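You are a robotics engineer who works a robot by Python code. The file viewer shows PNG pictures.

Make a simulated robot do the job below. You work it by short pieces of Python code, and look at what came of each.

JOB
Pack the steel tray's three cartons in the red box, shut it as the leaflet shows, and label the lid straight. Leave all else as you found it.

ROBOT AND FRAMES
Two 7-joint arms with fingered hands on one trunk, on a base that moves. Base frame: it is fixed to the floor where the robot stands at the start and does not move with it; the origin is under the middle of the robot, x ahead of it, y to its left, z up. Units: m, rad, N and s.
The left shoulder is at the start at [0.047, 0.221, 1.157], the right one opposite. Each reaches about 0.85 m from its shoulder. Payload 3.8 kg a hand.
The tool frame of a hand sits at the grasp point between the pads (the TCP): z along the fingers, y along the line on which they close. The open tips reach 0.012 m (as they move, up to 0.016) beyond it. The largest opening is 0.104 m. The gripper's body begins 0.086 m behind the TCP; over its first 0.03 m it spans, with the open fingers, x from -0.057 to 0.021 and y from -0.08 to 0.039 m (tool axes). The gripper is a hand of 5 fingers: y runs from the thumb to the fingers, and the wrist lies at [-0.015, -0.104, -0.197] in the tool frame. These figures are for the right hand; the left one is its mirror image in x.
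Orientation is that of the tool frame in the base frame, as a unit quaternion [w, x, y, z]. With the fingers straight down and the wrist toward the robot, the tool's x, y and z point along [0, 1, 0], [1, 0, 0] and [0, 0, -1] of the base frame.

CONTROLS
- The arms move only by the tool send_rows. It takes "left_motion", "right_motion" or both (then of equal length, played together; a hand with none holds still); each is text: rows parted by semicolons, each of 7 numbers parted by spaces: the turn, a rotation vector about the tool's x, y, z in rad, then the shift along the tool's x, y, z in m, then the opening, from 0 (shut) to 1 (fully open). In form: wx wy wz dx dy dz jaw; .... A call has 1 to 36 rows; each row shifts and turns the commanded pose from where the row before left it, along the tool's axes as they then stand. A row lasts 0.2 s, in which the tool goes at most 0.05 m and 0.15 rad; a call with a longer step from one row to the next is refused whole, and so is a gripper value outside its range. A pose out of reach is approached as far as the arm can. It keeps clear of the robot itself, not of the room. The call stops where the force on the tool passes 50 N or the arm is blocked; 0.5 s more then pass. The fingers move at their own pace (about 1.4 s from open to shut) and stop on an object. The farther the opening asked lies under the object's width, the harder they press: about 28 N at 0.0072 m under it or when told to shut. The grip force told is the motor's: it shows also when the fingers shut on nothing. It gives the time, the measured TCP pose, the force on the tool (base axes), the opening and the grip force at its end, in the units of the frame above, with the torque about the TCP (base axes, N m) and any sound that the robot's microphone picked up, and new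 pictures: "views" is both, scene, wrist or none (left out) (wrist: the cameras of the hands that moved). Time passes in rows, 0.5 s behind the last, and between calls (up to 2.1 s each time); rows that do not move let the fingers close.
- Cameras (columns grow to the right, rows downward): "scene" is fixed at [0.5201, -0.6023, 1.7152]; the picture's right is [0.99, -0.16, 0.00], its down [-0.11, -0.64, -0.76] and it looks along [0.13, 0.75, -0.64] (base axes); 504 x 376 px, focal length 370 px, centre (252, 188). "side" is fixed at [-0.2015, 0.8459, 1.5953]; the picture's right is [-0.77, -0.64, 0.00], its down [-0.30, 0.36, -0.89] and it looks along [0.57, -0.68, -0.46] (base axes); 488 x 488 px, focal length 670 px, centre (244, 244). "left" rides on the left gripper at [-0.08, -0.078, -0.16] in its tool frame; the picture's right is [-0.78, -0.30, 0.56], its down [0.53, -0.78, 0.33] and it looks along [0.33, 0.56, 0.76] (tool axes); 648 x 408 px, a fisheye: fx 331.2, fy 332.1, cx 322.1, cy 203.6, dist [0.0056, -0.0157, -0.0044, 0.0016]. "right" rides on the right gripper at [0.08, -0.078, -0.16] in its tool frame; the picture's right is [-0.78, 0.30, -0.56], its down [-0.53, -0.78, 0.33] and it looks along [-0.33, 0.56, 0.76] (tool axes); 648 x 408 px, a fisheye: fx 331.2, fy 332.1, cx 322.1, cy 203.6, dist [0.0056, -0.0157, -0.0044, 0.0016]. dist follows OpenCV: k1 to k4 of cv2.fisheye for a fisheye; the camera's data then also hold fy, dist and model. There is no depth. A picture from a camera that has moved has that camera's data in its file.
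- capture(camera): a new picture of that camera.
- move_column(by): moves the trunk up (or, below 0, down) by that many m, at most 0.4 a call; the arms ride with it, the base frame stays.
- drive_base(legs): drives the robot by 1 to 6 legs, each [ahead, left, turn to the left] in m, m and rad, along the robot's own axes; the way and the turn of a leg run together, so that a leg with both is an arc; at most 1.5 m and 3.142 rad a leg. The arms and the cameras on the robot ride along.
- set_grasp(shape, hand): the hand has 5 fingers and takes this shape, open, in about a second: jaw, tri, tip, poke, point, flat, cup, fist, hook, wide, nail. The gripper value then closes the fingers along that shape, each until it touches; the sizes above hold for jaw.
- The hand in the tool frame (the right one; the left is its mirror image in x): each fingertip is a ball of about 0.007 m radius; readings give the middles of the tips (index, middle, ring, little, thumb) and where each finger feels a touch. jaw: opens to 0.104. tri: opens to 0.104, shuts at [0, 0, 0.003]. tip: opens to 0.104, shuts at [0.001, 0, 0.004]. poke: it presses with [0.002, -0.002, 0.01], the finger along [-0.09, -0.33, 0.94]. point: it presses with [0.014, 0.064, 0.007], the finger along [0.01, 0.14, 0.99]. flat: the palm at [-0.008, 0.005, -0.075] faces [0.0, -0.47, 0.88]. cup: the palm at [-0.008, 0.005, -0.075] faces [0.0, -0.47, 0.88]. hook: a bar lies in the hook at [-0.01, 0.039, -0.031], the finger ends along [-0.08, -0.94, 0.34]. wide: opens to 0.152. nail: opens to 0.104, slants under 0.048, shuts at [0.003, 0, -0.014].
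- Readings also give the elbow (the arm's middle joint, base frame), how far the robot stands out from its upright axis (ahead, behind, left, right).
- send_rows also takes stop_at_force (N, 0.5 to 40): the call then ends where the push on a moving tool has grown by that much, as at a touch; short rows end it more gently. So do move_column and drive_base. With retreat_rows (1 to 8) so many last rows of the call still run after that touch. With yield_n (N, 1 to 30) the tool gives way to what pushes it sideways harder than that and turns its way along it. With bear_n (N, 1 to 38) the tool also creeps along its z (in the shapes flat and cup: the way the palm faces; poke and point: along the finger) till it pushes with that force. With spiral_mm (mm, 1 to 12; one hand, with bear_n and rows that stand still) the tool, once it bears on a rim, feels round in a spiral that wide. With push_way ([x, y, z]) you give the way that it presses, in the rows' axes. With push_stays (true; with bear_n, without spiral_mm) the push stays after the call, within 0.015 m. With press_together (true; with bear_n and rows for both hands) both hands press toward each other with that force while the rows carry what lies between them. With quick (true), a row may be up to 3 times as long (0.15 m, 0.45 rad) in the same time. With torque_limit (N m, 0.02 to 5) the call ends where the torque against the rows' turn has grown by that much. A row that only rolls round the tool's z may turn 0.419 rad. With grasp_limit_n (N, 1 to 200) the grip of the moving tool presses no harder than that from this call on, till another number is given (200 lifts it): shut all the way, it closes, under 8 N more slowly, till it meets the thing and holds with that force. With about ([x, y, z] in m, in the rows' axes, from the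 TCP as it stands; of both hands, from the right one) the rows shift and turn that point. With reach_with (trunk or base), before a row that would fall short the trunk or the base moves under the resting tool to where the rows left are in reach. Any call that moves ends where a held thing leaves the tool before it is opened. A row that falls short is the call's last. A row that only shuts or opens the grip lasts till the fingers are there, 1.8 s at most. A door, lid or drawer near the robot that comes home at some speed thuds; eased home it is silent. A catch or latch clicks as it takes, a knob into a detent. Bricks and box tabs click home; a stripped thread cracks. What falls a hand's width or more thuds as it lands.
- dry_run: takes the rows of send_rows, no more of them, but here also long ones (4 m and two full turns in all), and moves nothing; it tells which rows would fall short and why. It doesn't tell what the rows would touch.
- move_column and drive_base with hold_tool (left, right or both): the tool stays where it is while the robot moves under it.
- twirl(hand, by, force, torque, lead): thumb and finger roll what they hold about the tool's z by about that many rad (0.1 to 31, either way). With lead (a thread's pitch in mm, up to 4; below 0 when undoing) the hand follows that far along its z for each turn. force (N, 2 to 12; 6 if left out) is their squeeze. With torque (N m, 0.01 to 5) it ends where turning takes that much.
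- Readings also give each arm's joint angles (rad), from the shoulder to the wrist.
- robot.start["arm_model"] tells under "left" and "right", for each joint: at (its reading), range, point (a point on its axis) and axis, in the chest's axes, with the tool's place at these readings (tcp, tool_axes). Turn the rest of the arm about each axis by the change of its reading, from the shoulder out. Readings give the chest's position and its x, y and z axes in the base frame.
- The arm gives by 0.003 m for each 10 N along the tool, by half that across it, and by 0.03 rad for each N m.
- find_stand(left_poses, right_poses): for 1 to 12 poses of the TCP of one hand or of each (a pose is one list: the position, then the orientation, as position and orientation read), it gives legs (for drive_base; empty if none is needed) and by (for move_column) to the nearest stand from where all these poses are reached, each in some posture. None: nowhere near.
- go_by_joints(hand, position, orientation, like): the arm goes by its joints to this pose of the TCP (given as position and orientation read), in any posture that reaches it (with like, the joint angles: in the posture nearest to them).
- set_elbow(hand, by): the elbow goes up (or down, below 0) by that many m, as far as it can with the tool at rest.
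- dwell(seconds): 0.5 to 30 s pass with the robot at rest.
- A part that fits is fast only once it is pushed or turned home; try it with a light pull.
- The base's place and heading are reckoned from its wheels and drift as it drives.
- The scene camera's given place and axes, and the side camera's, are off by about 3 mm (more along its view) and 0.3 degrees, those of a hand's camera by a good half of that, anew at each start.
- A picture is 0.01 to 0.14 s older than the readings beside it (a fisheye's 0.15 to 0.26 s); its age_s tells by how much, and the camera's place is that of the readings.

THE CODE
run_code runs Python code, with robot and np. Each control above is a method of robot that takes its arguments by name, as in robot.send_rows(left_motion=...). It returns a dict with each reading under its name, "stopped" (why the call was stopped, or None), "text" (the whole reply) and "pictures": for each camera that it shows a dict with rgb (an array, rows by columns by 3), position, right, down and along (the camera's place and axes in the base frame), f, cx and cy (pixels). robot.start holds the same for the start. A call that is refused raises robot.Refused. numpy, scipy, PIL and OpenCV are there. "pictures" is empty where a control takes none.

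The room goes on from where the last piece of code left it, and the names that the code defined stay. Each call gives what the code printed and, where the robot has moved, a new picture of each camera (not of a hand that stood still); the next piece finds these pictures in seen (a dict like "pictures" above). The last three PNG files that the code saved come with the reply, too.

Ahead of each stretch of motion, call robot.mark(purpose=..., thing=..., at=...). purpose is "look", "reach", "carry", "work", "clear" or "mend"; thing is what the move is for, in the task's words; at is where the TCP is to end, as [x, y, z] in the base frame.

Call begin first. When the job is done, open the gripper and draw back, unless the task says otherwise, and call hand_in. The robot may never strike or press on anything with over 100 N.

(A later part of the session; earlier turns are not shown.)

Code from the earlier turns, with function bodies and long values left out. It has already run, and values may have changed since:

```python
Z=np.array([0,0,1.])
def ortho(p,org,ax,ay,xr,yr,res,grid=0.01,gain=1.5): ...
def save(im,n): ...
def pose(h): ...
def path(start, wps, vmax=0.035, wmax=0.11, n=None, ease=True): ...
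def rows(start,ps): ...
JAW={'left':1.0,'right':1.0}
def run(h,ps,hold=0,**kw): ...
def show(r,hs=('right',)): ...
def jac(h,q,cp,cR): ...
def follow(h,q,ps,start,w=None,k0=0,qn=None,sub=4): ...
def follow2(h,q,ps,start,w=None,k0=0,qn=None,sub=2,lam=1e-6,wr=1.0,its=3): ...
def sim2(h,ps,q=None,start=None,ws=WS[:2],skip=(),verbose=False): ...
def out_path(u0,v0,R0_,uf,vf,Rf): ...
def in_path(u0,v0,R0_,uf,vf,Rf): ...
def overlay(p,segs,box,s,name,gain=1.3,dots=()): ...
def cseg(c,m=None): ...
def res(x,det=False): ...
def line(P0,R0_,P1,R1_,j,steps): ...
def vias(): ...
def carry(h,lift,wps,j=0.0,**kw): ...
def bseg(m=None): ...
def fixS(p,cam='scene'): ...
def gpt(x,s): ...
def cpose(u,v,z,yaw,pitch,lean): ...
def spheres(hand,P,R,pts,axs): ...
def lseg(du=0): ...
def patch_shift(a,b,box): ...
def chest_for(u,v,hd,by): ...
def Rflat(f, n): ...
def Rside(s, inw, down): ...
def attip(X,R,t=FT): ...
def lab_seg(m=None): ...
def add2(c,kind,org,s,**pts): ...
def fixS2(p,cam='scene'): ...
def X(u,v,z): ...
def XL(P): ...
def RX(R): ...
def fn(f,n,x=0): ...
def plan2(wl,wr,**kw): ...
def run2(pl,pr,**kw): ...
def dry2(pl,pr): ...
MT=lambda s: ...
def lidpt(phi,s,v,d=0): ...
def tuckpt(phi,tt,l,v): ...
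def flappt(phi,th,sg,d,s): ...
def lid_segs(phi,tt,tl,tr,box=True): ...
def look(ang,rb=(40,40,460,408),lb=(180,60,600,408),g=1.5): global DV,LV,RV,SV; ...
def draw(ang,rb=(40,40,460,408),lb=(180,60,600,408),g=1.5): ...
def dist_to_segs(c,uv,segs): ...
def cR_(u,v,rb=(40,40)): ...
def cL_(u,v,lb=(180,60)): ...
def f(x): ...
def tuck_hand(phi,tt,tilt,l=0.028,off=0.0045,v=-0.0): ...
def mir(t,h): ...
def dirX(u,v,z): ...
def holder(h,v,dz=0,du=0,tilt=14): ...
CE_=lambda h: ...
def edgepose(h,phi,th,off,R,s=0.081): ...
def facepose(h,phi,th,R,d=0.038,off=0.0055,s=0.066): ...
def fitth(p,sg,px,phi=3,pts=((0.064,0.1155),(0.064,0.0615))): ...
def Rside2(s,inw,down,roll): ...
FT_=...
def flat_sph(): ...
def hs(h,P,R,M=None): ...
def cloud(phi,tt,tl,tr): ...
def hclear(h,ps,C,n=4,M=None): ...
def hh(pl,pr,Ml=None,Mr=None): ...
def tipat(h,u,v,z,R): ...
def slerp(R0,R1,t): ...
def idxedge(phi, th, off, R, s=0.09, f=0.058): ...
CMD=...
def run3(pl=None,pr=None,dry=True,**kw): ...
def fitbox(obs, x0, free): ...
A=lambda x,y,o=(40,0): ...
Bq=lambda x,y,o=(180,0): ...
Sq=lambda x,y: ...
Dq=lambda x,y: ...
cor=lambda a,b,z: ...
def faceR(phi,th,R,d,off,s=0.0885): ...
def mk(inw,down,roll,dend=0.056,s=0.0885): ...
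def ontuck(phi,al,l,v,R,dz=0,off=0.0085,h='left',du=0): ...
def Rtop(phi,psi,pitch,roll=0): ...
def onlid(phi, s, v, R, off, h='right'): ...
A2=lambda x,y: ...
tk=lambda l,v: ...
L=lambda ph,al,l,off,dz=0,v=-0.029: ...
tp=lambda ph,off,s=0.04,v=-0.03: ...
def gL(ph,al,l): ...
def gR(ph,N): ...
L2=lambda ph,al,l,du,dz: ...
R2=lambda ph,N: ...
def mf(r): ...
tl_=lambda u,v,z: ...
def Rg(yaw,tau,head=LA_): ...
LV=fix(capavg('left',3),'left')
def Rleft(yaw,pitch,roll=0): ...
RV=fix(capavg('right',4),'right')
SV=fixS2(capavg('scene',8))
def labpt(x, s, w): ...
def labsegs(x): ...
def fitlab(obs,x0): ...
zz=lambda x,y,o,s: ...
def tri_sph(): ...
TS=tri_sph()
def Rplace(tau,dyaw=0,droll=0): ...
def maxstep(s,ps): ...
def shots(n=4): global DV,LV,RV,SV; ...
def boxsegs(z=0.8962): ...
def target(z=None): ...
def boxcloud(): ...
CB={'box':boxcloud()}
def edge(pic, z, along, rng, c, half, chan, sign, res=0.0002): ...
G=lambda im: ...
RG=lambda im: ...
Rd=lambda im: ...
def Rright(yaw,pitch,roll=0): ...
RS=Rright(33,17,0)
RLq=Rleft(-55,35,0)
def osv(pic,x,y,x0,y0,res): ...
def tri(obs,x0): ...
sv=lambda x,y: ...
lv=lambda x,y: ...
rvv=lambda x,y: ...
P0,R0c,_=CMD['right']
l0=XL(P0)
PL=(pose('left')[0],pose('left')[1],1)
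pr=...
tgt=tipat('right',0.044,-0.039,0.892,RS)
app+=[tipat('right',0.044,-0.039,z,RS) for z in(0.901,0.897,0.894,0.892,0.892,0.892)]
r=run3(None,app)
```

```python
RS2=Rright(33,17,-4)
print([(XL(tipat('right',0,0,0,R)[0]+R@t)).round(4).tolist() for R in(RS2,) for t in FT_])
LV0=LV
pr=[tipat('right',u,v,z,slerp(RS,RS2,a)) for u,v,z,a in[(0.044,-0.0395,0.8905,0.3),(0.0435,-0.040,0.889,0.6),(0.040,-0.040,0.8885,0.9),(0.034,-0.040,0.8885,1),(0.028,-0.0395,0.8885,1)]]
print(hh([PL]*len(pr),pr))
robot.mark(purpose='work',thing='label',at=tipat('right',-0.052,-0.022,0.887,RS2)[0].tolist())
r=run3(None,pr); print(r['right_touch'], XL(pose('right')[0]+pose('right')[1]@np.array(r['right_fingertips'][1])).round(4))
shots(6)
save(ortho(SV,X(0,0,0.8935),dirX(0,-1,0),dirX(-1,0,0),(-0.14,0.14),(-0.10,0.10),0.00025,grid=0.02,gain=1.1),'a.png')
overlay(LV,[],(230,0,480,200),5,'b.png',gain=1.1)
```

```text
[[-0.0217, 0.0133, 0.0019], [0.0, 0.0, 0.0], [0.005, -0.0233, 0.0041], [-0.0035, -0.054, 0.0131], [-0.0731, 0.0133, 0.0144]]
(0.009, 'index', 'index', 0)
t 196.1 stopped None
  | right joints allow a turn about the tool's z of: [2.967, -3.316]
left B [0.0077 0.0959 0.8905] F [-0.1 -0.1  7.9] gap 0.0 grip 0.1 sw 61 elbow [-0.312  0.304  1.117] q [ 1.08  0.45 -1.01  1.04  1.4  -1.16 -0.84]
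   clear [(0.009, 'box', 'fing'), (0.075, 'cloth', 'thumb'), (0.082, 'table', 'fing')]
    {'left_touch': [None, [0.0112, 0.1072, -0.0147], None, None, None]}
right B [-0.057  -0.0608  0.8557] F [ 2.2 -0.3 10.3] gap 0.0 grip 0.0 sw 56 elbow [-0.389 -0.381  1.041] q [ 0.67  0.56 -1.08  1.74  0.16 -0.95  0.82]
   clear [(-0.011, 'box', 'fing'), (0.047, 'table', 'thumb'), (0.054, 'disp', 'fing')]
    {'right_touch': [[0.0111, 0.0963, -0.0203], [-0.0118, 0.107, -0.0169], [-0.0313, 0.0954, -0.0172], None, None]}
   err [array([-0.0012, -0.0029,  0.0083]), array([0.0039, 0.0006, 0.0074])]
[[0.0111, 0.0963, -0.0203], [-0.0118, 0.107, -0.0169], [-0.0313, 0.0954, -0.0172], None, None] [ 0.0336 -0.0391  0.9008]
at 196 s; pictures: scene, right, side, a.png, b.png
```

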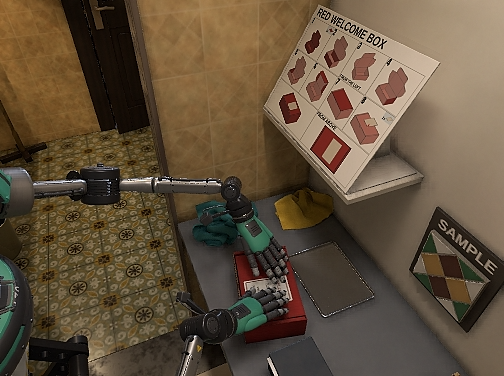

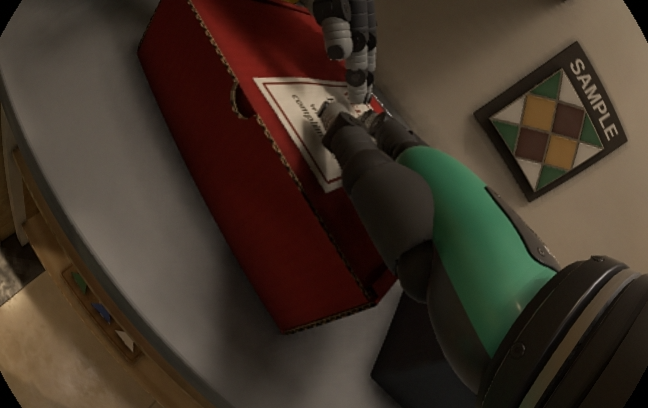

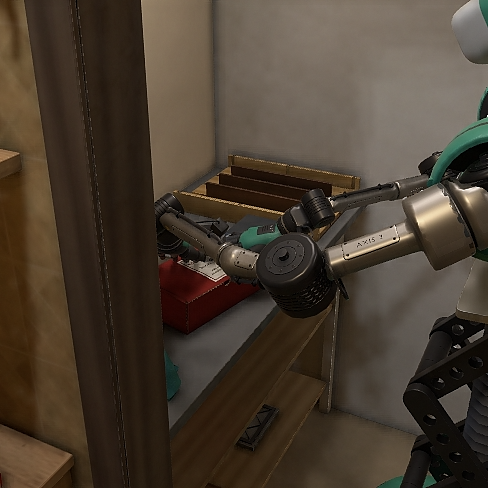

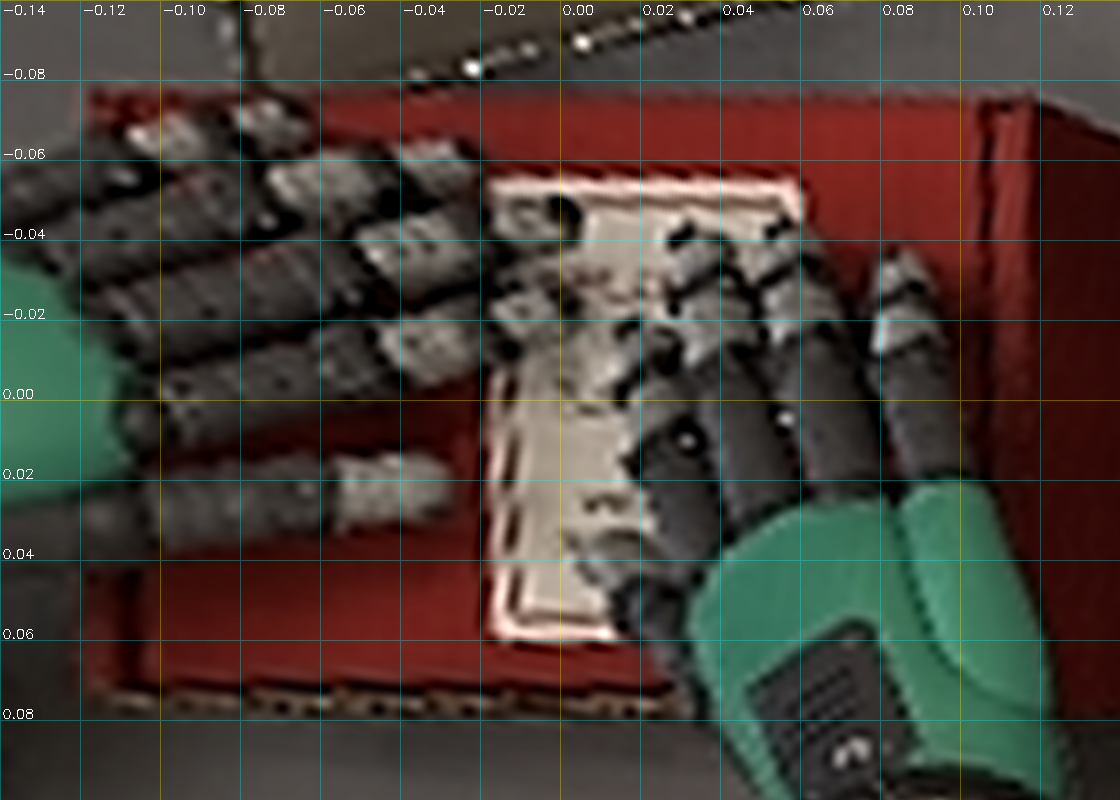

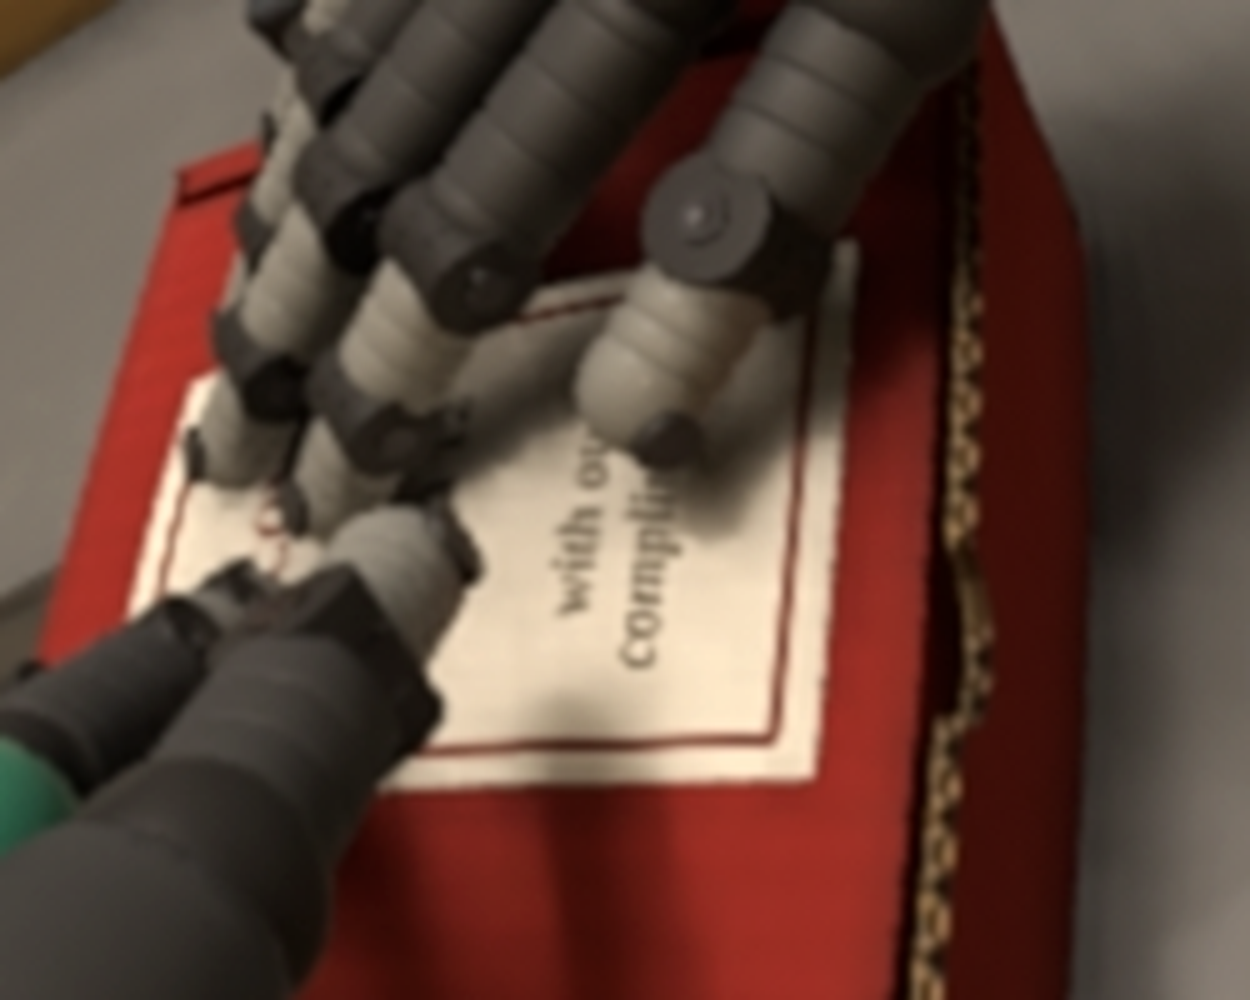

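```python
RS3=Rright(22,18,-2)
pr=[tipat('right',u,v,z,slerp(RS2,RS3,a)) for u,v,z,a in[(0.022,-0.039,0.8885,0),(0.012,-0.037,0.8885,0.08),(0.001,-0.034,0.8885,0.2),(-0.010,-0.031,0.8885,0.38),(-0.021,-0.028,0.8882,0.56),(-0.032,-0.0255,0.888,0.74),(-0.042,-0.0235,0.8878,0.88),(-0.050,-0.0225,0.8875,0.97),(-0.055,-0.022,0.8875,1),(-0.055,-0.022,0.8875,1),(-0.055,-0.022,0.8875,1)]]
print(hh([PL]*len(pr),pr)); sim2('right',pr,skip=('box',))
c,rr,N=hs('right',pr[-1][0]+Z*0.007,pr[-1][1]); print([(n,XL(ci).round(3).tolist(),round(ri,3)) for ci,ri,n in zip(c,rr,N) if n=='thumb'][:4])
r=run3(None,pr); mf(r); print(r['right_touch'], XL(pose('right')[0]+pose('right')[1]@np.array(r['right_fingertips'][1])).round(4))
shots(6)
save(ortho(SV,X(0,0,0.8935),dirX(0,-1,0),dirX(-1,0,0),(-0.14,0.14),(-0.10,0.10),0.00025,grid=0.02,gain=1.1),'a.png')
overlay(LV,[],(230,0,480,200),5,'b.png',gain=1.1)
```

```text
(0.014, 'index', 'index', 0)
  sim right sw 55 47 55 47 q2max 0.56 q4 1.75 1.88 q6 -1.32 miss 0.0 [(0.042, 'table', 'thumb', 0), (0.05, 'table', 'fing', 7), (0.056, 'disp', 'palm', 0)]
  sim right sw 55 45 55 45 q2max 0.55 q4 1.75 1.88 q6 -1.32 miss 0.0 [(0.042, 'table', 'thumb', 0), (0.05, 'table', 'fing', 7), (0.056, 'disp', 'palm', 0)]
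[('thumb', [-0.202, -0.046, 0.946], np.float64(0.019)), ('thumb', [-0.192, -0.039, 0.941], np.float64(0.018)), ('thumb', [-0.182, -0.033, 0.937], np.float64(0.016)), ('thumb', [-0.173, -0.027, 0.933], np.float64(0.015))]
t 198.7 stopped None
  | right joints allow a turn about the tool's z of: [1.396, -4.014]
left B [0.0076 0.0958 0.8903] F [-0.8 -0.3  8.2] gap 0.0 grip 0.0 sw 61 elbow [-0.312  0.304  1.117] q [ 1.08  0.45 -1.01  1.04  1.4  -1.16 -0.84]
   clear [(0.009, 'box', 'fing'), (0.075, 'cloth', 'thumb'), (0.082, 'table', 'fing')]
    {'left_mean force': [-0.25, -0.43, 8.08], 'left_touch': [None, [0.011, 0.1058, -0.0143], None, None, None]}
right B [-0.1378 -0.0041  0.855 ] F [ 3.9 -1.6  7.5] gap 0.0959 grip 0.0 sw 42 elbow [-0.411 -0.33   1.006] q [ 0.54  0.4  -1.15  1.89 -0.14 -1.31  1.08]
   clear [(0.023, 'box', 'fing'), (0.055, 'table', 'fing'), (0.116, 'disp', 'fing')]
    {'right_mean force': [3.68, -0.43, 8.07], 'right_touch': [[0.0124, 0.0951, -0.0185], [-0.0096, 0.1061, -0.0161], None, None, None]}
   err [array([-0.0014, -0.003 ,  0.0081]), array([ 0.0038, -0.0008,  0.0057])]
left mean [-0.25 -0.43  8.08]
right mean [ 3.68 -0.4   8.07]
[[0.0124, 0.0951, -0.0185], [-0.0096, 0.1061, -0.0161], None, None, None] [-0.051  -0.0217  0.8965]
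at 199 s; pictures: scene, right, side, a.png, b.png
```

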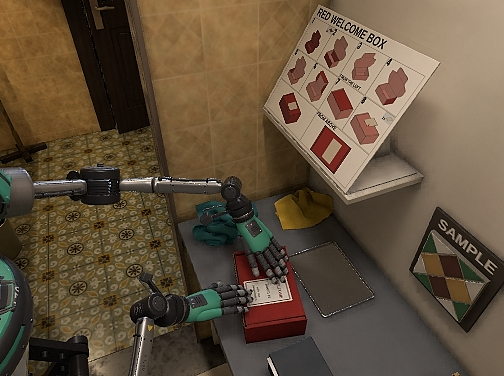

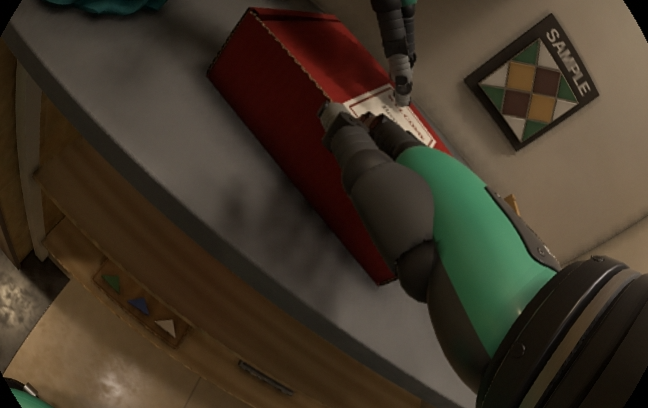

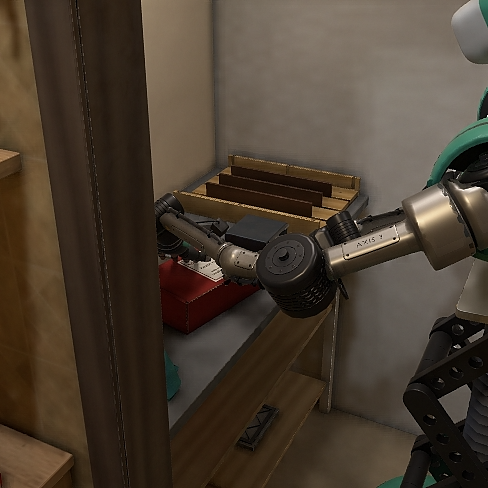

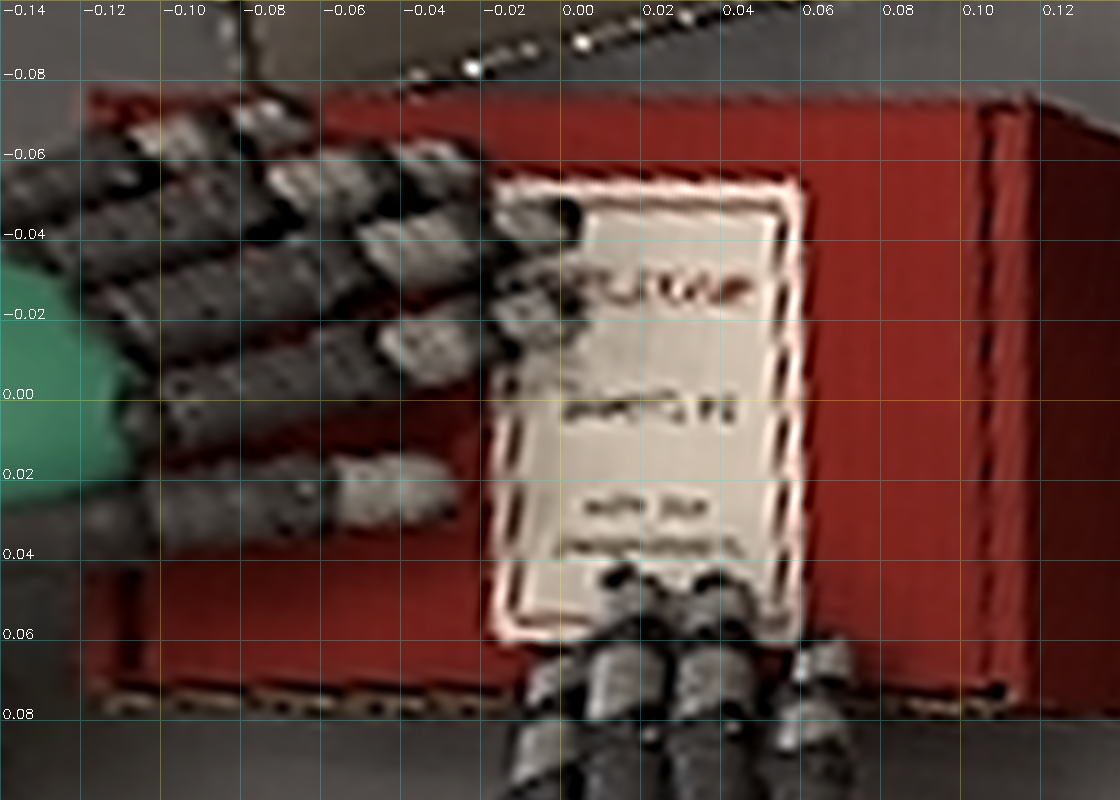

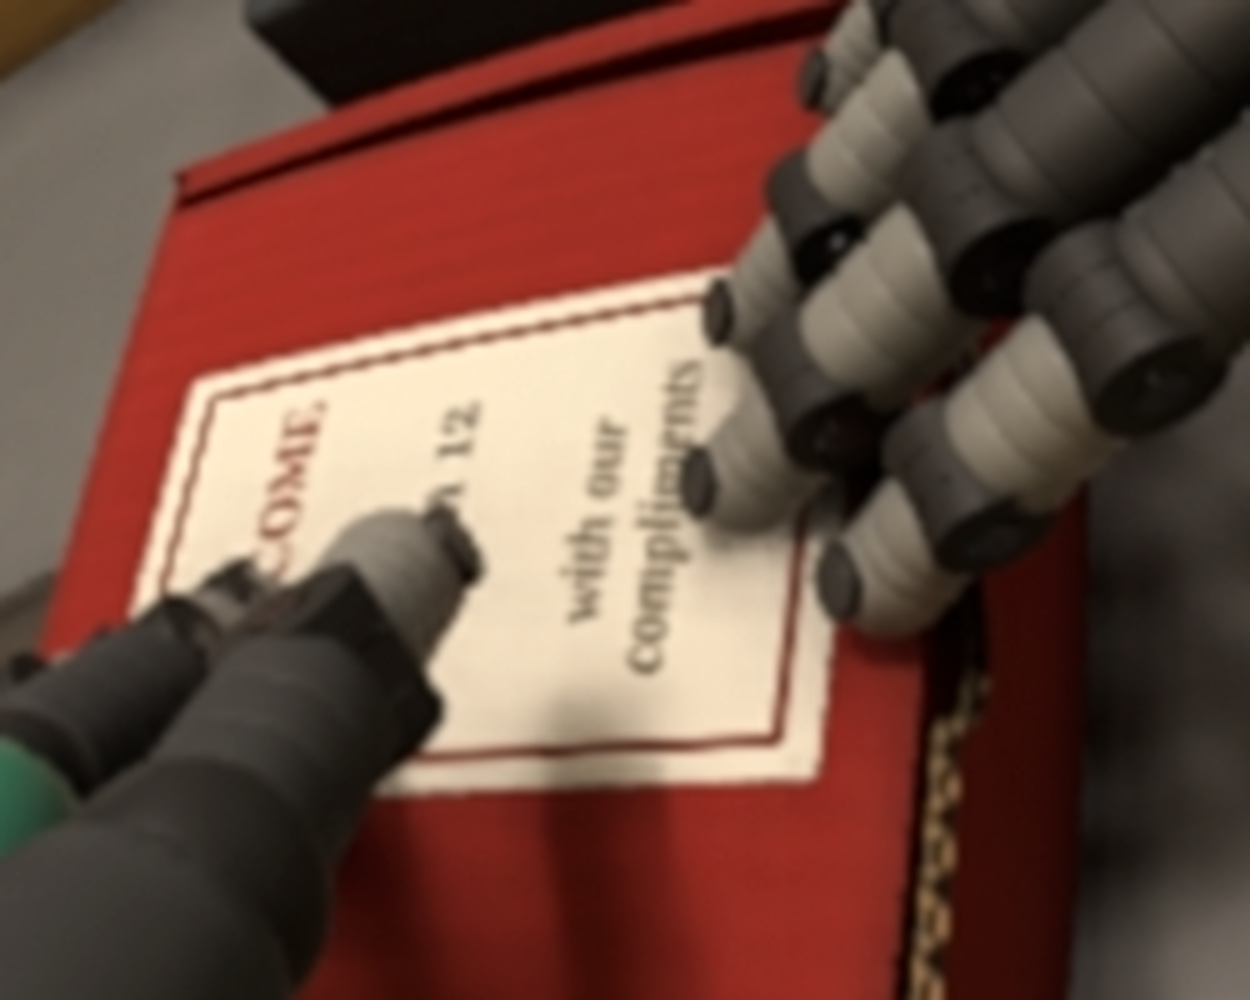

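```python
rs=[(-0.055,-0.027),(-0.054,-0.038),(-0.053,-0.051),(-0.052,-0.063),(-0.051,-0.072),(-0.051,-0.076)]
ls=[(0.036,0.003,0.889),(0.027,0.004,0.889),(0.015,0.005,0.889),(0.002,0.005,0.8888),(-0.011,0.005,0.8885),(-0.024,0.005,0.888),(-0.036,0.005,0.8877),(-0.046,0.005,0.8874),(-0.052,0.005,0.8872),(-0.054,0.005,0.8872)]
pr=[tipat('right',u,v,0.888,RS3) for u,v in rs]; pr+=[pr[-1]]*len(ls)
pl=[CMD['left']]*len(rs)+[tipat('left',u,v,z,RLq) for u,v,z in ls]
print(hh(pl,pr)); sim2('left',pl,skip=('box',)); sim2('right',pr,skip=('box',))
print([XL(pr[-1][0]+RS3@t).round(3).tolist() for t in FT_]); print([XL(pl[-1][0]+RLq@mir(t,'left')).round(3).tolist() for t in FT_])
print(robot.dry_run(left_motion=rows(CMD['left'],pl),right_motion=rows(CMD['right'],pr))['text'][:200])
```

```text
(0.042, 'thumb', 'middle', 0)
  sim left sw 61 61 68 68 q2max 0.76 q4 1.0 1.54 q6 -1.17 miss 0.0 [(0.05, 'cloth', 'thumb', 14), (0.071, 'table', 'fing', 13), (0.073, 'wallL', 'fore', 13)]
  sim left sw 61 61 68 68 q2max 0.76 q4 1.0 1.54 q6 -1.18 miss 0.0 [(0.05, 'cloth', 'thumb', 14), (0.071, 'table', 'fing', 13), (0.073, 'wallL', 'fore', 13)]
  sim right sw 43 43 47 47 q2max 0.57 q4 1.9 2.02 q6 -1.32 miss 0.0 [(0.05, 'table', 'fing', 0), (0.078, 'disp', 'fing', 5), (0.172, 'cloth', 'fing', 0)]
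  sim right sw 43 43 48 48 q2max 0.58 q4 1.9 2.02 q6 -1.32 miss 0.0 [(0.05, 'table', 'fing', 0), (0.078, 'disp', 'fing', 5), (0.172, 'cloth', 'fing', 0)]
[[-0.069, -0.059, 0.891], [-0.051, -0.076, 0.888], [-0.051, -0.1, 0.892], [-0.065, -0.128, 0.9], [-0.119, -0.049, 0.905]]
[[-0.078, -0.001, 0.894], [-0.054, 0.005, 0.887], [-0.04, 0.024, 0.892], [-0.035, 0.053, 0.907], [-0.122, 0.013, 0.921]]
every row is in reach
left fingertips at the last pose, as now bent (base frame): [[0.576, -0.037, 0.895], [0.598, -0.031, 0.888], [0.613, -0.012, 0.894], [0.62, 0.017, 0.909], [0.531, -0.023, 0.922]]
at 199 s; pictures: scene, side
```

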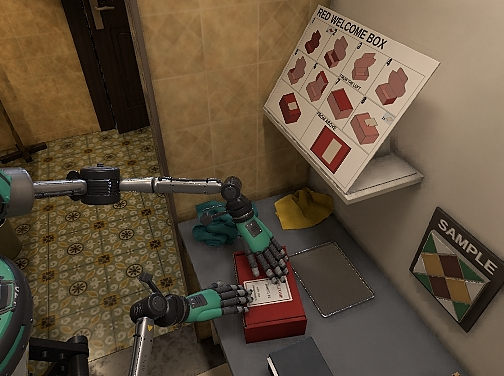

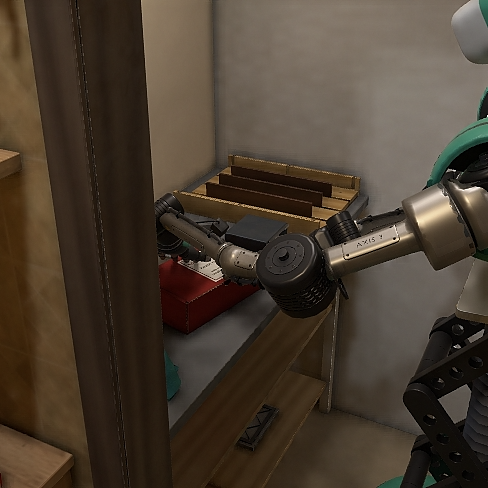

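```python
def labedges(pic=None):
    pic=pic or SV
    print('  far',edge(pic,0.8935,'v',(-0.054,-0.01),0.055,0.004,G,-1),'right',edge(pic,0.8935,'u',(-0.03,0.05),-0.0595,0.004,G,1),'left',edge(pic,0.8935,'u',(-0.04,0.0),0.017,0.004,G,-1),'lid back',edge(pic,0.8935,'v',(-0.10,0.01),0.075,0.005,RG,-1),'gap',edge(pic,0.8935,'u',(-0.03,0.065),-0.104,0.004,Rd,1))
labedges()
pr=[tipat('right',u,v,0.888,RS3) for u,v in[(-0.055,-0.026),(-0.0545,-0.032),(-0.054,-0.037)]]
robot.mark(purpose='work',thing='label',at=tipat('right',-0.052,-0.066,0.888,RS3)[0].tolist())
r=run3(None,pr); print(XL(pose('right')[0]+pose('right')[1]@np.array(r['right_fingertips'][1])).round(4))
shots(6); labedges()
overlay(LV,[],(230,0,480,200),5,'b.png',gain=1.1)
```

```text
far (-0.92, 0.0545, 0.0003) right (0.1, -0.0603, 0.00033) left (-0.42, 0.017, 0.00048) lid back (-0.58, 0.0754, 0.00046) gap (-0.23, -0.1047, 0.00047)
t 199.8 stopped None
  | right joints allow a turn about the tool's z of: [1.396, -4.189]
left B [0.0084 0.0976 0.8905] F [-0.4 -1.7  6.9] gap 0.0 grip 0.0 sw 61 elbow [-0.312  0.304  1.117] q [ 1.08  0.45 -1.01  1.04  1.4  -1.16 -0.84]
   clear [(0.009, 'box', 'fing'), (0.073, 'cloth', 'thumb'), (0.082, 'table', 'fing')]
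    {'left_touch': [None, [0.0097, 0.1072, -0.0145], None, None, None]}
right B [-0.1408 -0.0158  0.855 ] F [1.2 3.4 8.4] gap 0.0959 grip 0.1 sw 43 elbow [-0.415 -0.347  1.006] q [ 0.53  0.45 -1.14  1.93 -0.13 -1.29  1.07]
   clear [(0.027, 'box', 'fing'), (0.055, 'table', 'fing'), (0.107, 'disp', 'fing')]
    {'right_touch': [None, [-0.0049, 0.1062, -0.0146], None, None, None]}
   err [array([-0.0005, -0.0011,  0.0083]), array([0.0034, 0.0023, 0.0052])]
[-0.0544 -0.0281  0.8964]
  far (-0.46, 0.0542, 0.00027) right (0.27, -0.0606, 0.00032) left (-0.59, 0.0166, 0.00042) lid back (-0.44, 0.0751, 0.00047) gap (0.13, -0.1052, 0.00044)
at 200 s; pictures: scene, right, side, b.png
```

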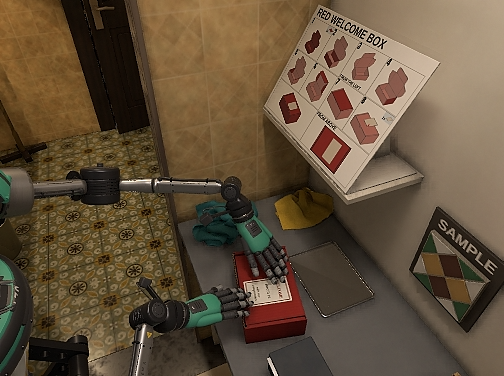

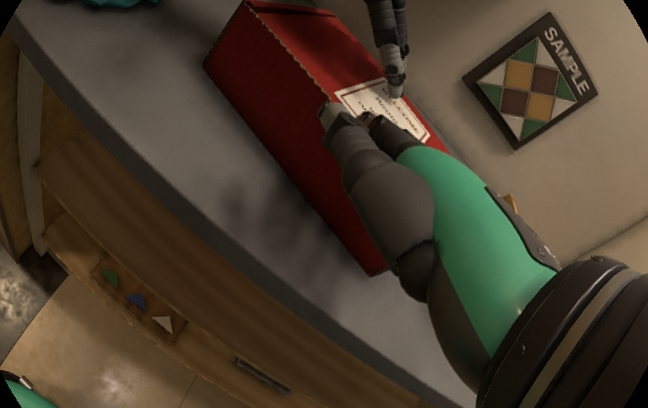

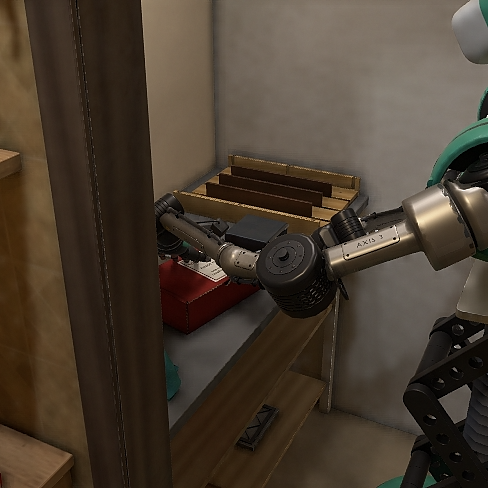

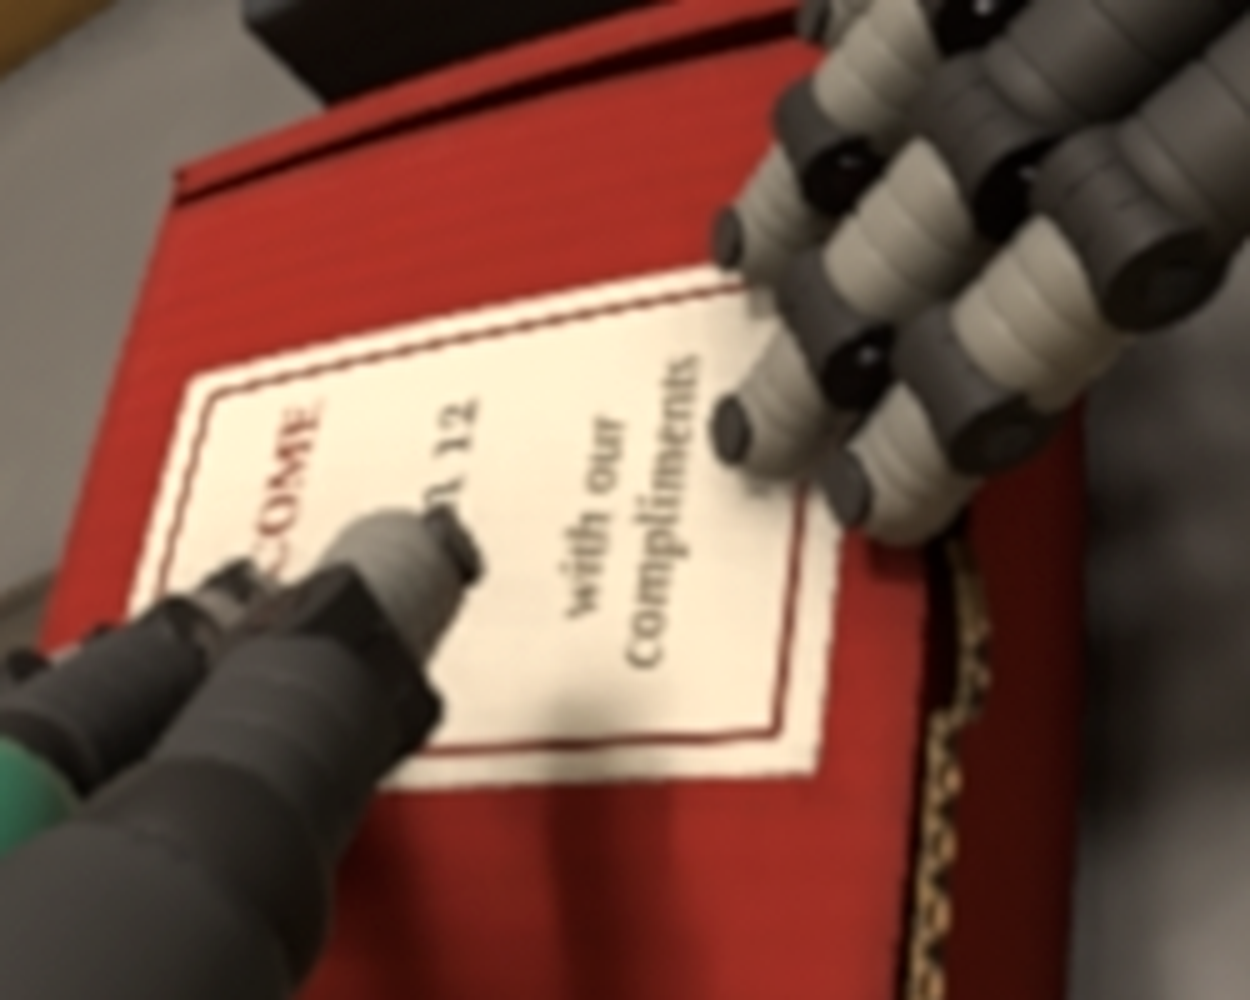

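```python
rs=[(-0.053,-0.044),(-0.0515,-0.054),(-0.050,-0.063),(-0.049,-0.068)]
pr=[tipat('right',u,v,0.888,RS3) for u,v in rs]; pr+=[pr[-1]]*len(ls)
pl=[CMD['left']]*len(rs)+[tipat('left',u,v,z,RLq) for u,v,z in ls]
print(hh(pl,pr))
robot.mark(purpose='work',thing='label',at=pl[-1][0].tolist())
r=run3(pl,pr)
for h in('left','right'): print(h,XL(pose(h)[0]+pose(h)[1]@np.array(r[h+'_fingertips'][1])).round(4))
shots(6)
save(ortho(SV,X(0,0,0.8935),dirX(0,-1,0),dirX(-1,0,0),(-0.14,0.14),(-0.10,0.10),0.00025,grid=0.02,gain=1.1),'a.png')
```

```text
(0.035, 'index', 'index', 11)
t 203.1 stopped None
  | left joints allow a turn about the tool's z of: [2.269, -2.269]
  | right joints allow a turn about the tool's z of: [1.396, -4.189]
left B [-0.0808  0.1245  0.887 ] F [ 3.  -0.6  6.3] gap 0.0 grip 0.0 sw 68 elbow [-0.379  0.382  1.107] q [ 0.9   0.78 -1.01  1.57  1.38 -1.11 -0.62]
   clear [(0.007, 'box', 'fing'), (0.054, 'cloth', 'thumb'), (0.071, 'wallL', 'fore')]
    {'left_touch': [None, [0.01, 0.1069, -0.0148], None, None, None]}
right B [-0.1453 -0.0457  0.8556] F [-1.   2.8  7.3] gap 0.0 grip 0.1 sw 47 elbow [-0.427 -0.374  1.013] q [ 0.51  0.55 -1.13  2.   -0.1  -1.26  1.08]
   clear [(0.031, 'box', 'fing'), (0.056, 'table', 'fing'), (0.083, 'disp', 'fing')]
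    {'right_touch': [None, [-0.0125, 0.105, -0.0149], None, None, None]}
   err [array([0.0013, 0.0001, 0.0066]), array([0.0014, 0.0036, 0.0058])]
left [-0.0526  0.005   0.8957]
right [-0.0484 -0.0652  0.8965]
at 203 s; pictures: scene, right, left, side, a.png
```

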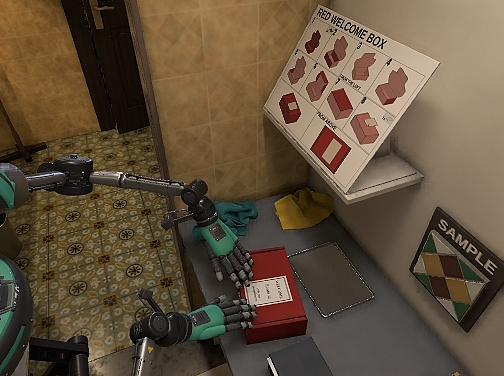

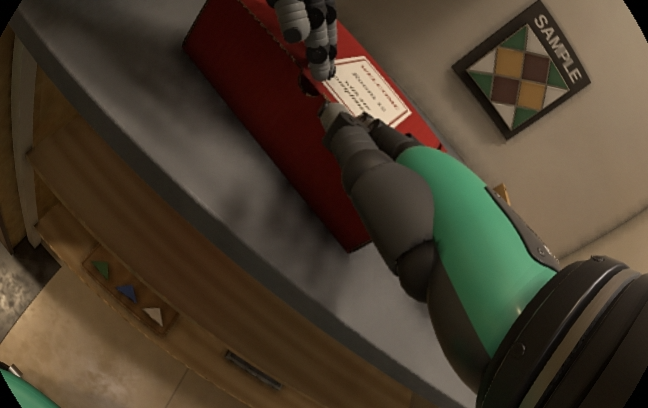

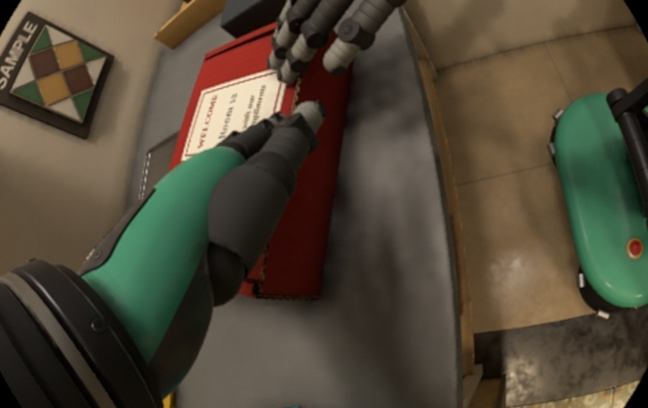

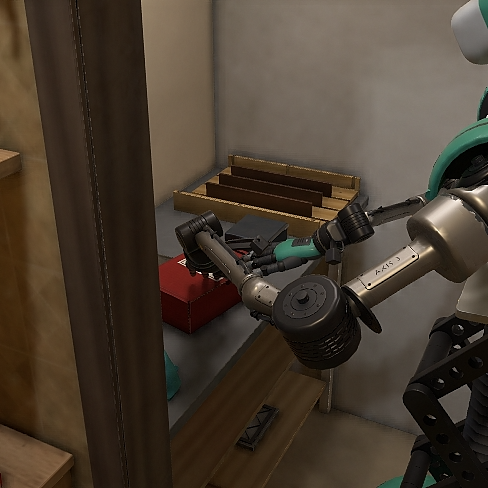

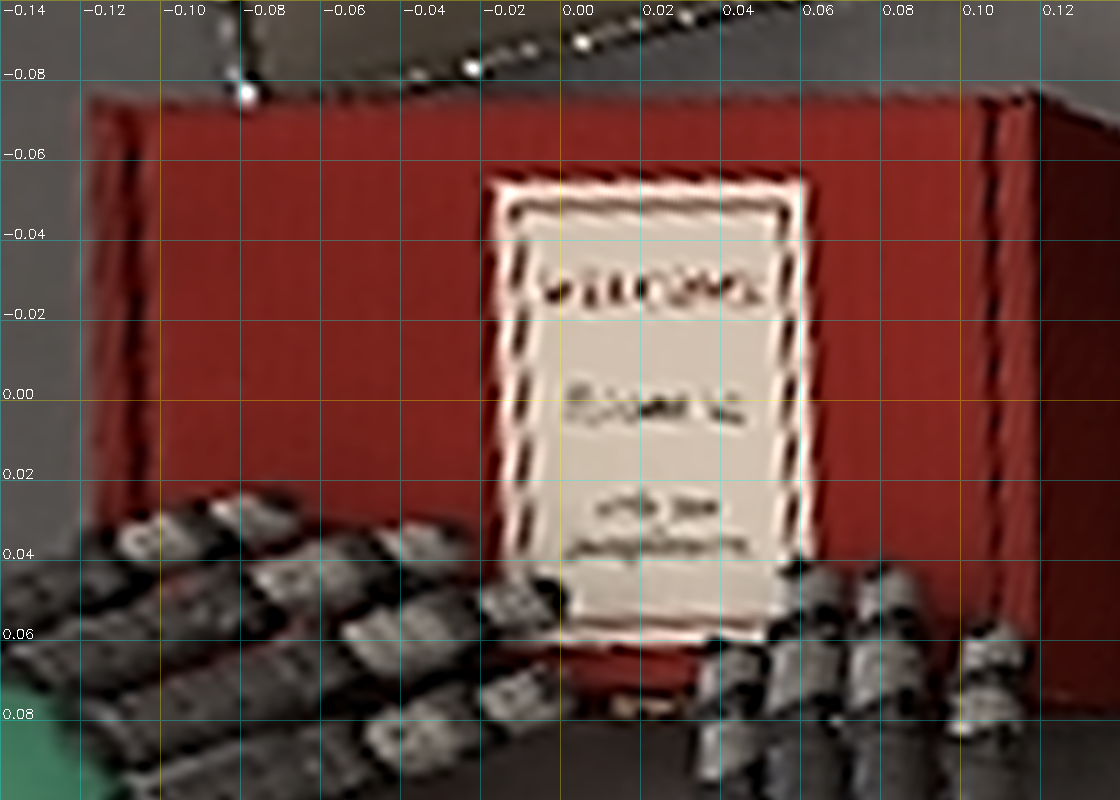

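```python
pl=path(CMD['left'],[tipat('left',-0.054,0.006,0.915,RLq),tipat('left',-0.075,0.025,0.965,slerp(RLq,Rleft(-40,25,0),0.4)),tipat('left',-0.13,0.06,1.01,Rleft(-40,25,0))],n=9)
pr=path(CMD['right'],[tipat('right',-0.049,-0.068,0.915,RS3),tipat('right',-0.068,-0.09,0.965,RS3),tipat('right',-0.115,-0.135,1.01,Rright(22,15,0))],n=9)
print(maxstep(CMD['left'],pl),maxstep(CMD['right'],pr),hh(pl,pr)); q=sim2('left',pl,skip=('box',)); print(q.round(2)); q=sim2('right',pr,skip=('box',)); print(q.round(2))
print([XL(p[0]+p[1]@FT_[1]).round(3).tolist() for p in pr])
print(robot.dry_run(left_motion=rows(CMD['left'],pl),right_motion=rows(CMD['right'],pr))['text'][:200])
```

```text
(np.float64(0.022), 0.062) (np.float64(0.022), 0.02) (0.036, 'index', 'index', 0)
  sim left sw 67 67 83 83 q2max 1.32 q4 1.57 2.13 q6 -1.19 miss 0.0 [(0.055, 'wallL', 'wrist', 8), (0.059, 'cloth', 'thumb', 0), (0.064, 'wallL', 'fore', 4)]
  sim left sw 67 67 84 84 q2max 1.34 q4 1.57 2.13 q6 -1.19 miss 0.0 [(0.055, 'wallL', 'wrist', 8), (0.059, 'cloth', 'thumb', 0), (0.064, 'wallL', 'fore', 3)]
[ 0.74  1.32 -0.84  2.13  1.52 -0.88 -0.28]
  sim right sw 47 47 50 50 q2max 0.8 q4 2.03 2.51 q6 -1.53 miss 0.009 [(0.063, 'table', 'fing', 0), (0.081, 'disp', 'fing', 0), (0.182, 'wallR', 'elbow', 8)]
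  sim right sw 47 47 52 52 q2max 0.82 q4 2.03 2.51 q6 -1.53 miss 0.009 [(0.063, 'table', 'fing', 0), (0.081, 'disp', 'fing', 0), (0.179, 'wallR', 'elbow', 8)]
[ 0.44  0.8  -0.99  2.51  0.01 -1.53  1.09]
[[-0.049, -0.068, 0.901], [-0.049, -0.068, 0.92], [-0.054, -0.074, 0.939], [-0.063, -0.084, 0.957], [-0.072, -0.094, 0.971], [-0.083, -0.105, 0.984], [-0.096, -0.118, 0.997], [-0.109, -0.129, 1.006], [-0.115, -0.135, 1.01]]
right hand would fall short: row 9 (row 9: joint 4 at its end (1 is at the shoulder); short by 0.005 m and 0.0 rad; the last pose is in reach with the trunk moved by 0.05 m; with reach_with the robot
at 203 s; pictures: scene, side
```

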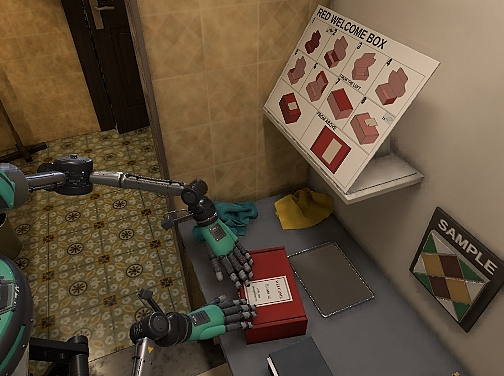

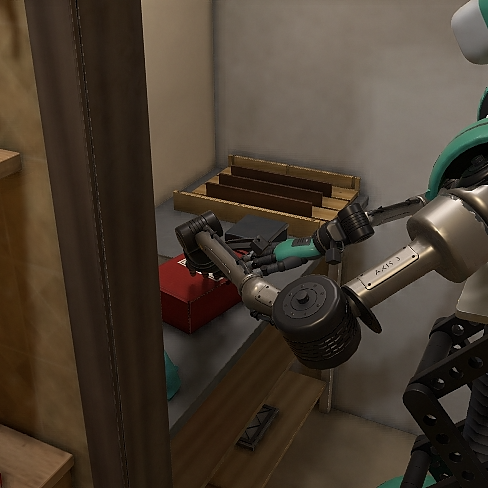

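```python
pl=path(CMD['left'],[tipat('left',-0.054,0.006,0.915,RLq),tipat('left',-0.072,0.02,0.965,slerp(RLq,Rleft(-38,16,0),0.4)),tipat('left',-0.115,0.055,1.02,Rleft(-38,16,0))],n=9)
Re=Rright(12,0,0)
pr=path(CMD['right'],[tipat('right',-0.049,-0.068,0.915,RS3),tipat('right',-0.058,-0.092,0.965,slerp(RS3,Re,0.4)),tipat('right',-0.078,-0.165,1.02,Re)],n=9)
print(maxstep(CMD['left'],pl),maxstep(CMD['right'],pr),hh(pl,pr),hclear('right',pr[1:],CB,n=1),hclear('left',pl[1:],CB,n=1)); ql=sim2('left',pl,skip=('box',)); print(ql.round(2)); qr=sim2('right',pr,skip=('box',)); print(qr.round(2))
if qr[3]<2.38:
    robot.mark(purpose='clear',thing='red box',at=pr[-1][0].tolist())
    r=run3(pl,pr)
    shots(8)
    save(ortho(SV,X(0,0,0.8935),dirX(0,-1,0),dirX(-1,0,0),(-0.14,0.14),(-0.10,0.10),0.00025,grid=0.02,gain=1.1),'a.png')
    overlay(RV,[],(0,100,420,408),3,'b.png',gain=1.6)
    overlay(LV,[],(60,0,480,408),2.8,'c.png',gain=1.4)
```

```text
(np.float64(0.019), 0.088) (np.float64(0.019), 0.075) (0.036, 'index', 'index', 0) [(0.015, 'box', 'middle', 0)] [(0.0182, 'box', 'middle', 0)]
  sim left sw 67 67 85 85 q2max 1.35 q4 1.57 2.13 q6 -1.19 miss 0.0 [(0.051, 'wallL', 'wrist', 8), (0.06, 'cloth', 'thumb', 0), (0.066, 'wallL', 'fore', 3)]
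  sim left sw 67 67 87 87 q2max 1.36 q4 1.57 2.13 q6 -1.19 miss 0.0 [(0.051, 'wallL', 'wrist', 8), (0.06, 'cloth', 'thumb', 0), (0.065, 'wallL', 'fore', 3)]
[ 0.69  1.35 -0.87  2.13  1.54 -0.65 -0.31]
  sim right sw 47 46 50 50 q2max 0.81 q4 2.02 2.41 q6 -1.45 miss 0.0 [(0.062, 'table', 'fing', 0), (0.081, 'disp', 'fing', 0), (0.112, 'table', 'thumb', 3)]
  sim right sw 47 47 50 50 q2max 0.82 q4 2.02 2.41 q6 -1.45 miss 0.0 [(0.062, 'table', 'fing', 0), (0.081, 'disp', 'fing', 0), (0.112, 'table', 'thumb', 3)]
[ 0.4   0.81 -1.11  2.41 -0.43 -1.45  1.31]
at 203 s; pictures: none, as the robot has not moved
```

```python
pr=path(CMD['right'],[tipat('right',-0.049,-0.068,0.915,RS3),tipat('right',-0.051,-0.095,0.965,slerp(RS3,Re,0.4)),tipat('right',-0.058,-0.18,1.015,Re)],n=9)
print(maxstep(CMD['right'],pr),hh(pl,pr)); qr=sim2('right',pr,skip=('box',)); print(qr.round(2))
if qr[3]<2.38:
    robot.mark(purpose='clear',thing='red box',at=pr[-1][0].tolist())
    r=run3(pl,pr)
    shots(8)
    save(ortho(SV,X(0,0,0.8935),dirX(0,-1,0),dirX(-1,0,0),(-0.14,0.14),(-0.10,0.10),0.00025,grid=0.02,gain=1.1),'a.png')
    overlay(RV,[],(0,100,420,408),3,'b.png',gain=1.6)
    overlay(LV,[],(60,0,480,408),2.8,'c.png',gain=1.4)
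```

```text
(np.float64(0.021), 0.078) (0.036, 'index', 'index', 0)
  sim right sw 47 47 54 54 q2max 0.88 q4 2.02 2.39 q6 -1.4 miss 0.0 [(0.062, 'table', 'fing', 0), (0.081, 'disp', 'fing', 0), (0.112, 'table', 'thumb', 3)]
  sim right sw 47 47 55 55 q2max 0.88 q4 2.02 2.39 q6 -1.41 miss 0.0 [(0.062, 'table', 'fing', 0), (0.081, 'disp', 'fing', 0), (0.112, 'table', 'thumb', 3)]
[ 0.39  0.88 -1.05  2.39 -0.38 -1.37  1.33]
at 203 s; pictures: none, as the robot has not moved
```

```python
pr=path(CMD['right'],[tipat('right',-0.049,-0.068,0.915,RS3),tipat('right',-0.051,-0.095,0.96,slerp(RS3,Re,0.4)),tipat('right',-0.058,-0.175,1.0,Re)],n=9)
qr=sim2('right',pr,skip=('box',)); print(qr.round(2))
robot.mark(purpose='clear',thing='red box',at=pr[-1][0].tolist())
r=run3(pl,pr)
shots(8)
save(ortho(SV,X(0,0,0.8935),dirX(0,-1,0),dirX(-1,0,0),(-0.14,0.14),(-0.10,0.10),0.00025,grid=0.02,gain=1.1),'a.png')
overlay(RV,[],(0,100,420,408),3,'b.png',gain=1.6)
overlay(LV,[],(60,0,480,408),2.8,'c.png',gain=1.4)
```

```text
sim right sw 47 47 54 54 q2max 0.85 q4 2.02 2.35 q6 -1.39 miss 0.0 [(0.062, 'table', 'fing', 0), (0.081, 'disp', 'fing', 0), (0.106, 'table', 'thumb', 3)]
  sim right sw 47 47 54 54 q2max 0.86 q4 2.02 2.35 q6 -1.39 miss 0.0 [(0.062, 'table', 'fing', 0), (0.081, 'disp', 'fing', 0), (0.106, 'table', 'thumb', 3)]
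[ 0.39  0.85 -1.08  2.35 -0.42 -1.35  1.36]
t 206.1 stopped None
  | left joints allow a turn about the tool's z of: [3.142, -2.793]
  | right joints allow a turn about the tool's z of: [1.571, -5.411]
left B [-0.151   0.1619  0.9803] F [-0.7 -0.2 -0.1] gap 0.0 grip 0.1 sw 84 elbow [-0.494  0.477  1.184] q [ 0.6   1.34 -0.78  2.14  1.54 -0.66 -0.33]
   clear [(0.052, 'wallL', 'wrist'), (0.128, 'box', 'fing'), (0.132, 'cloth', 'fing')]
right B [-0.1631 -0.1319  0.9333] F [ 0.2  0.4 -0.4] gap 0.0 grip 0.0 sw 52 elbow [-0.476 -0.445  1.042] q [ 0.36  0.84 -1.05  2.34 -0.43 -1.35  1.33]
   clear [(0.102, 'disp', 'fing'), (0.106, 'box', 'fing'), (0.132, 'table', 'thumb')]
   err [array([-0.0007, -0.0008,  0.0016]), array([ 0.0007, -0.0002,  0.0003])]
at 206 s; pictures: scene, right, left, side, a.png, b.png, c.png
```

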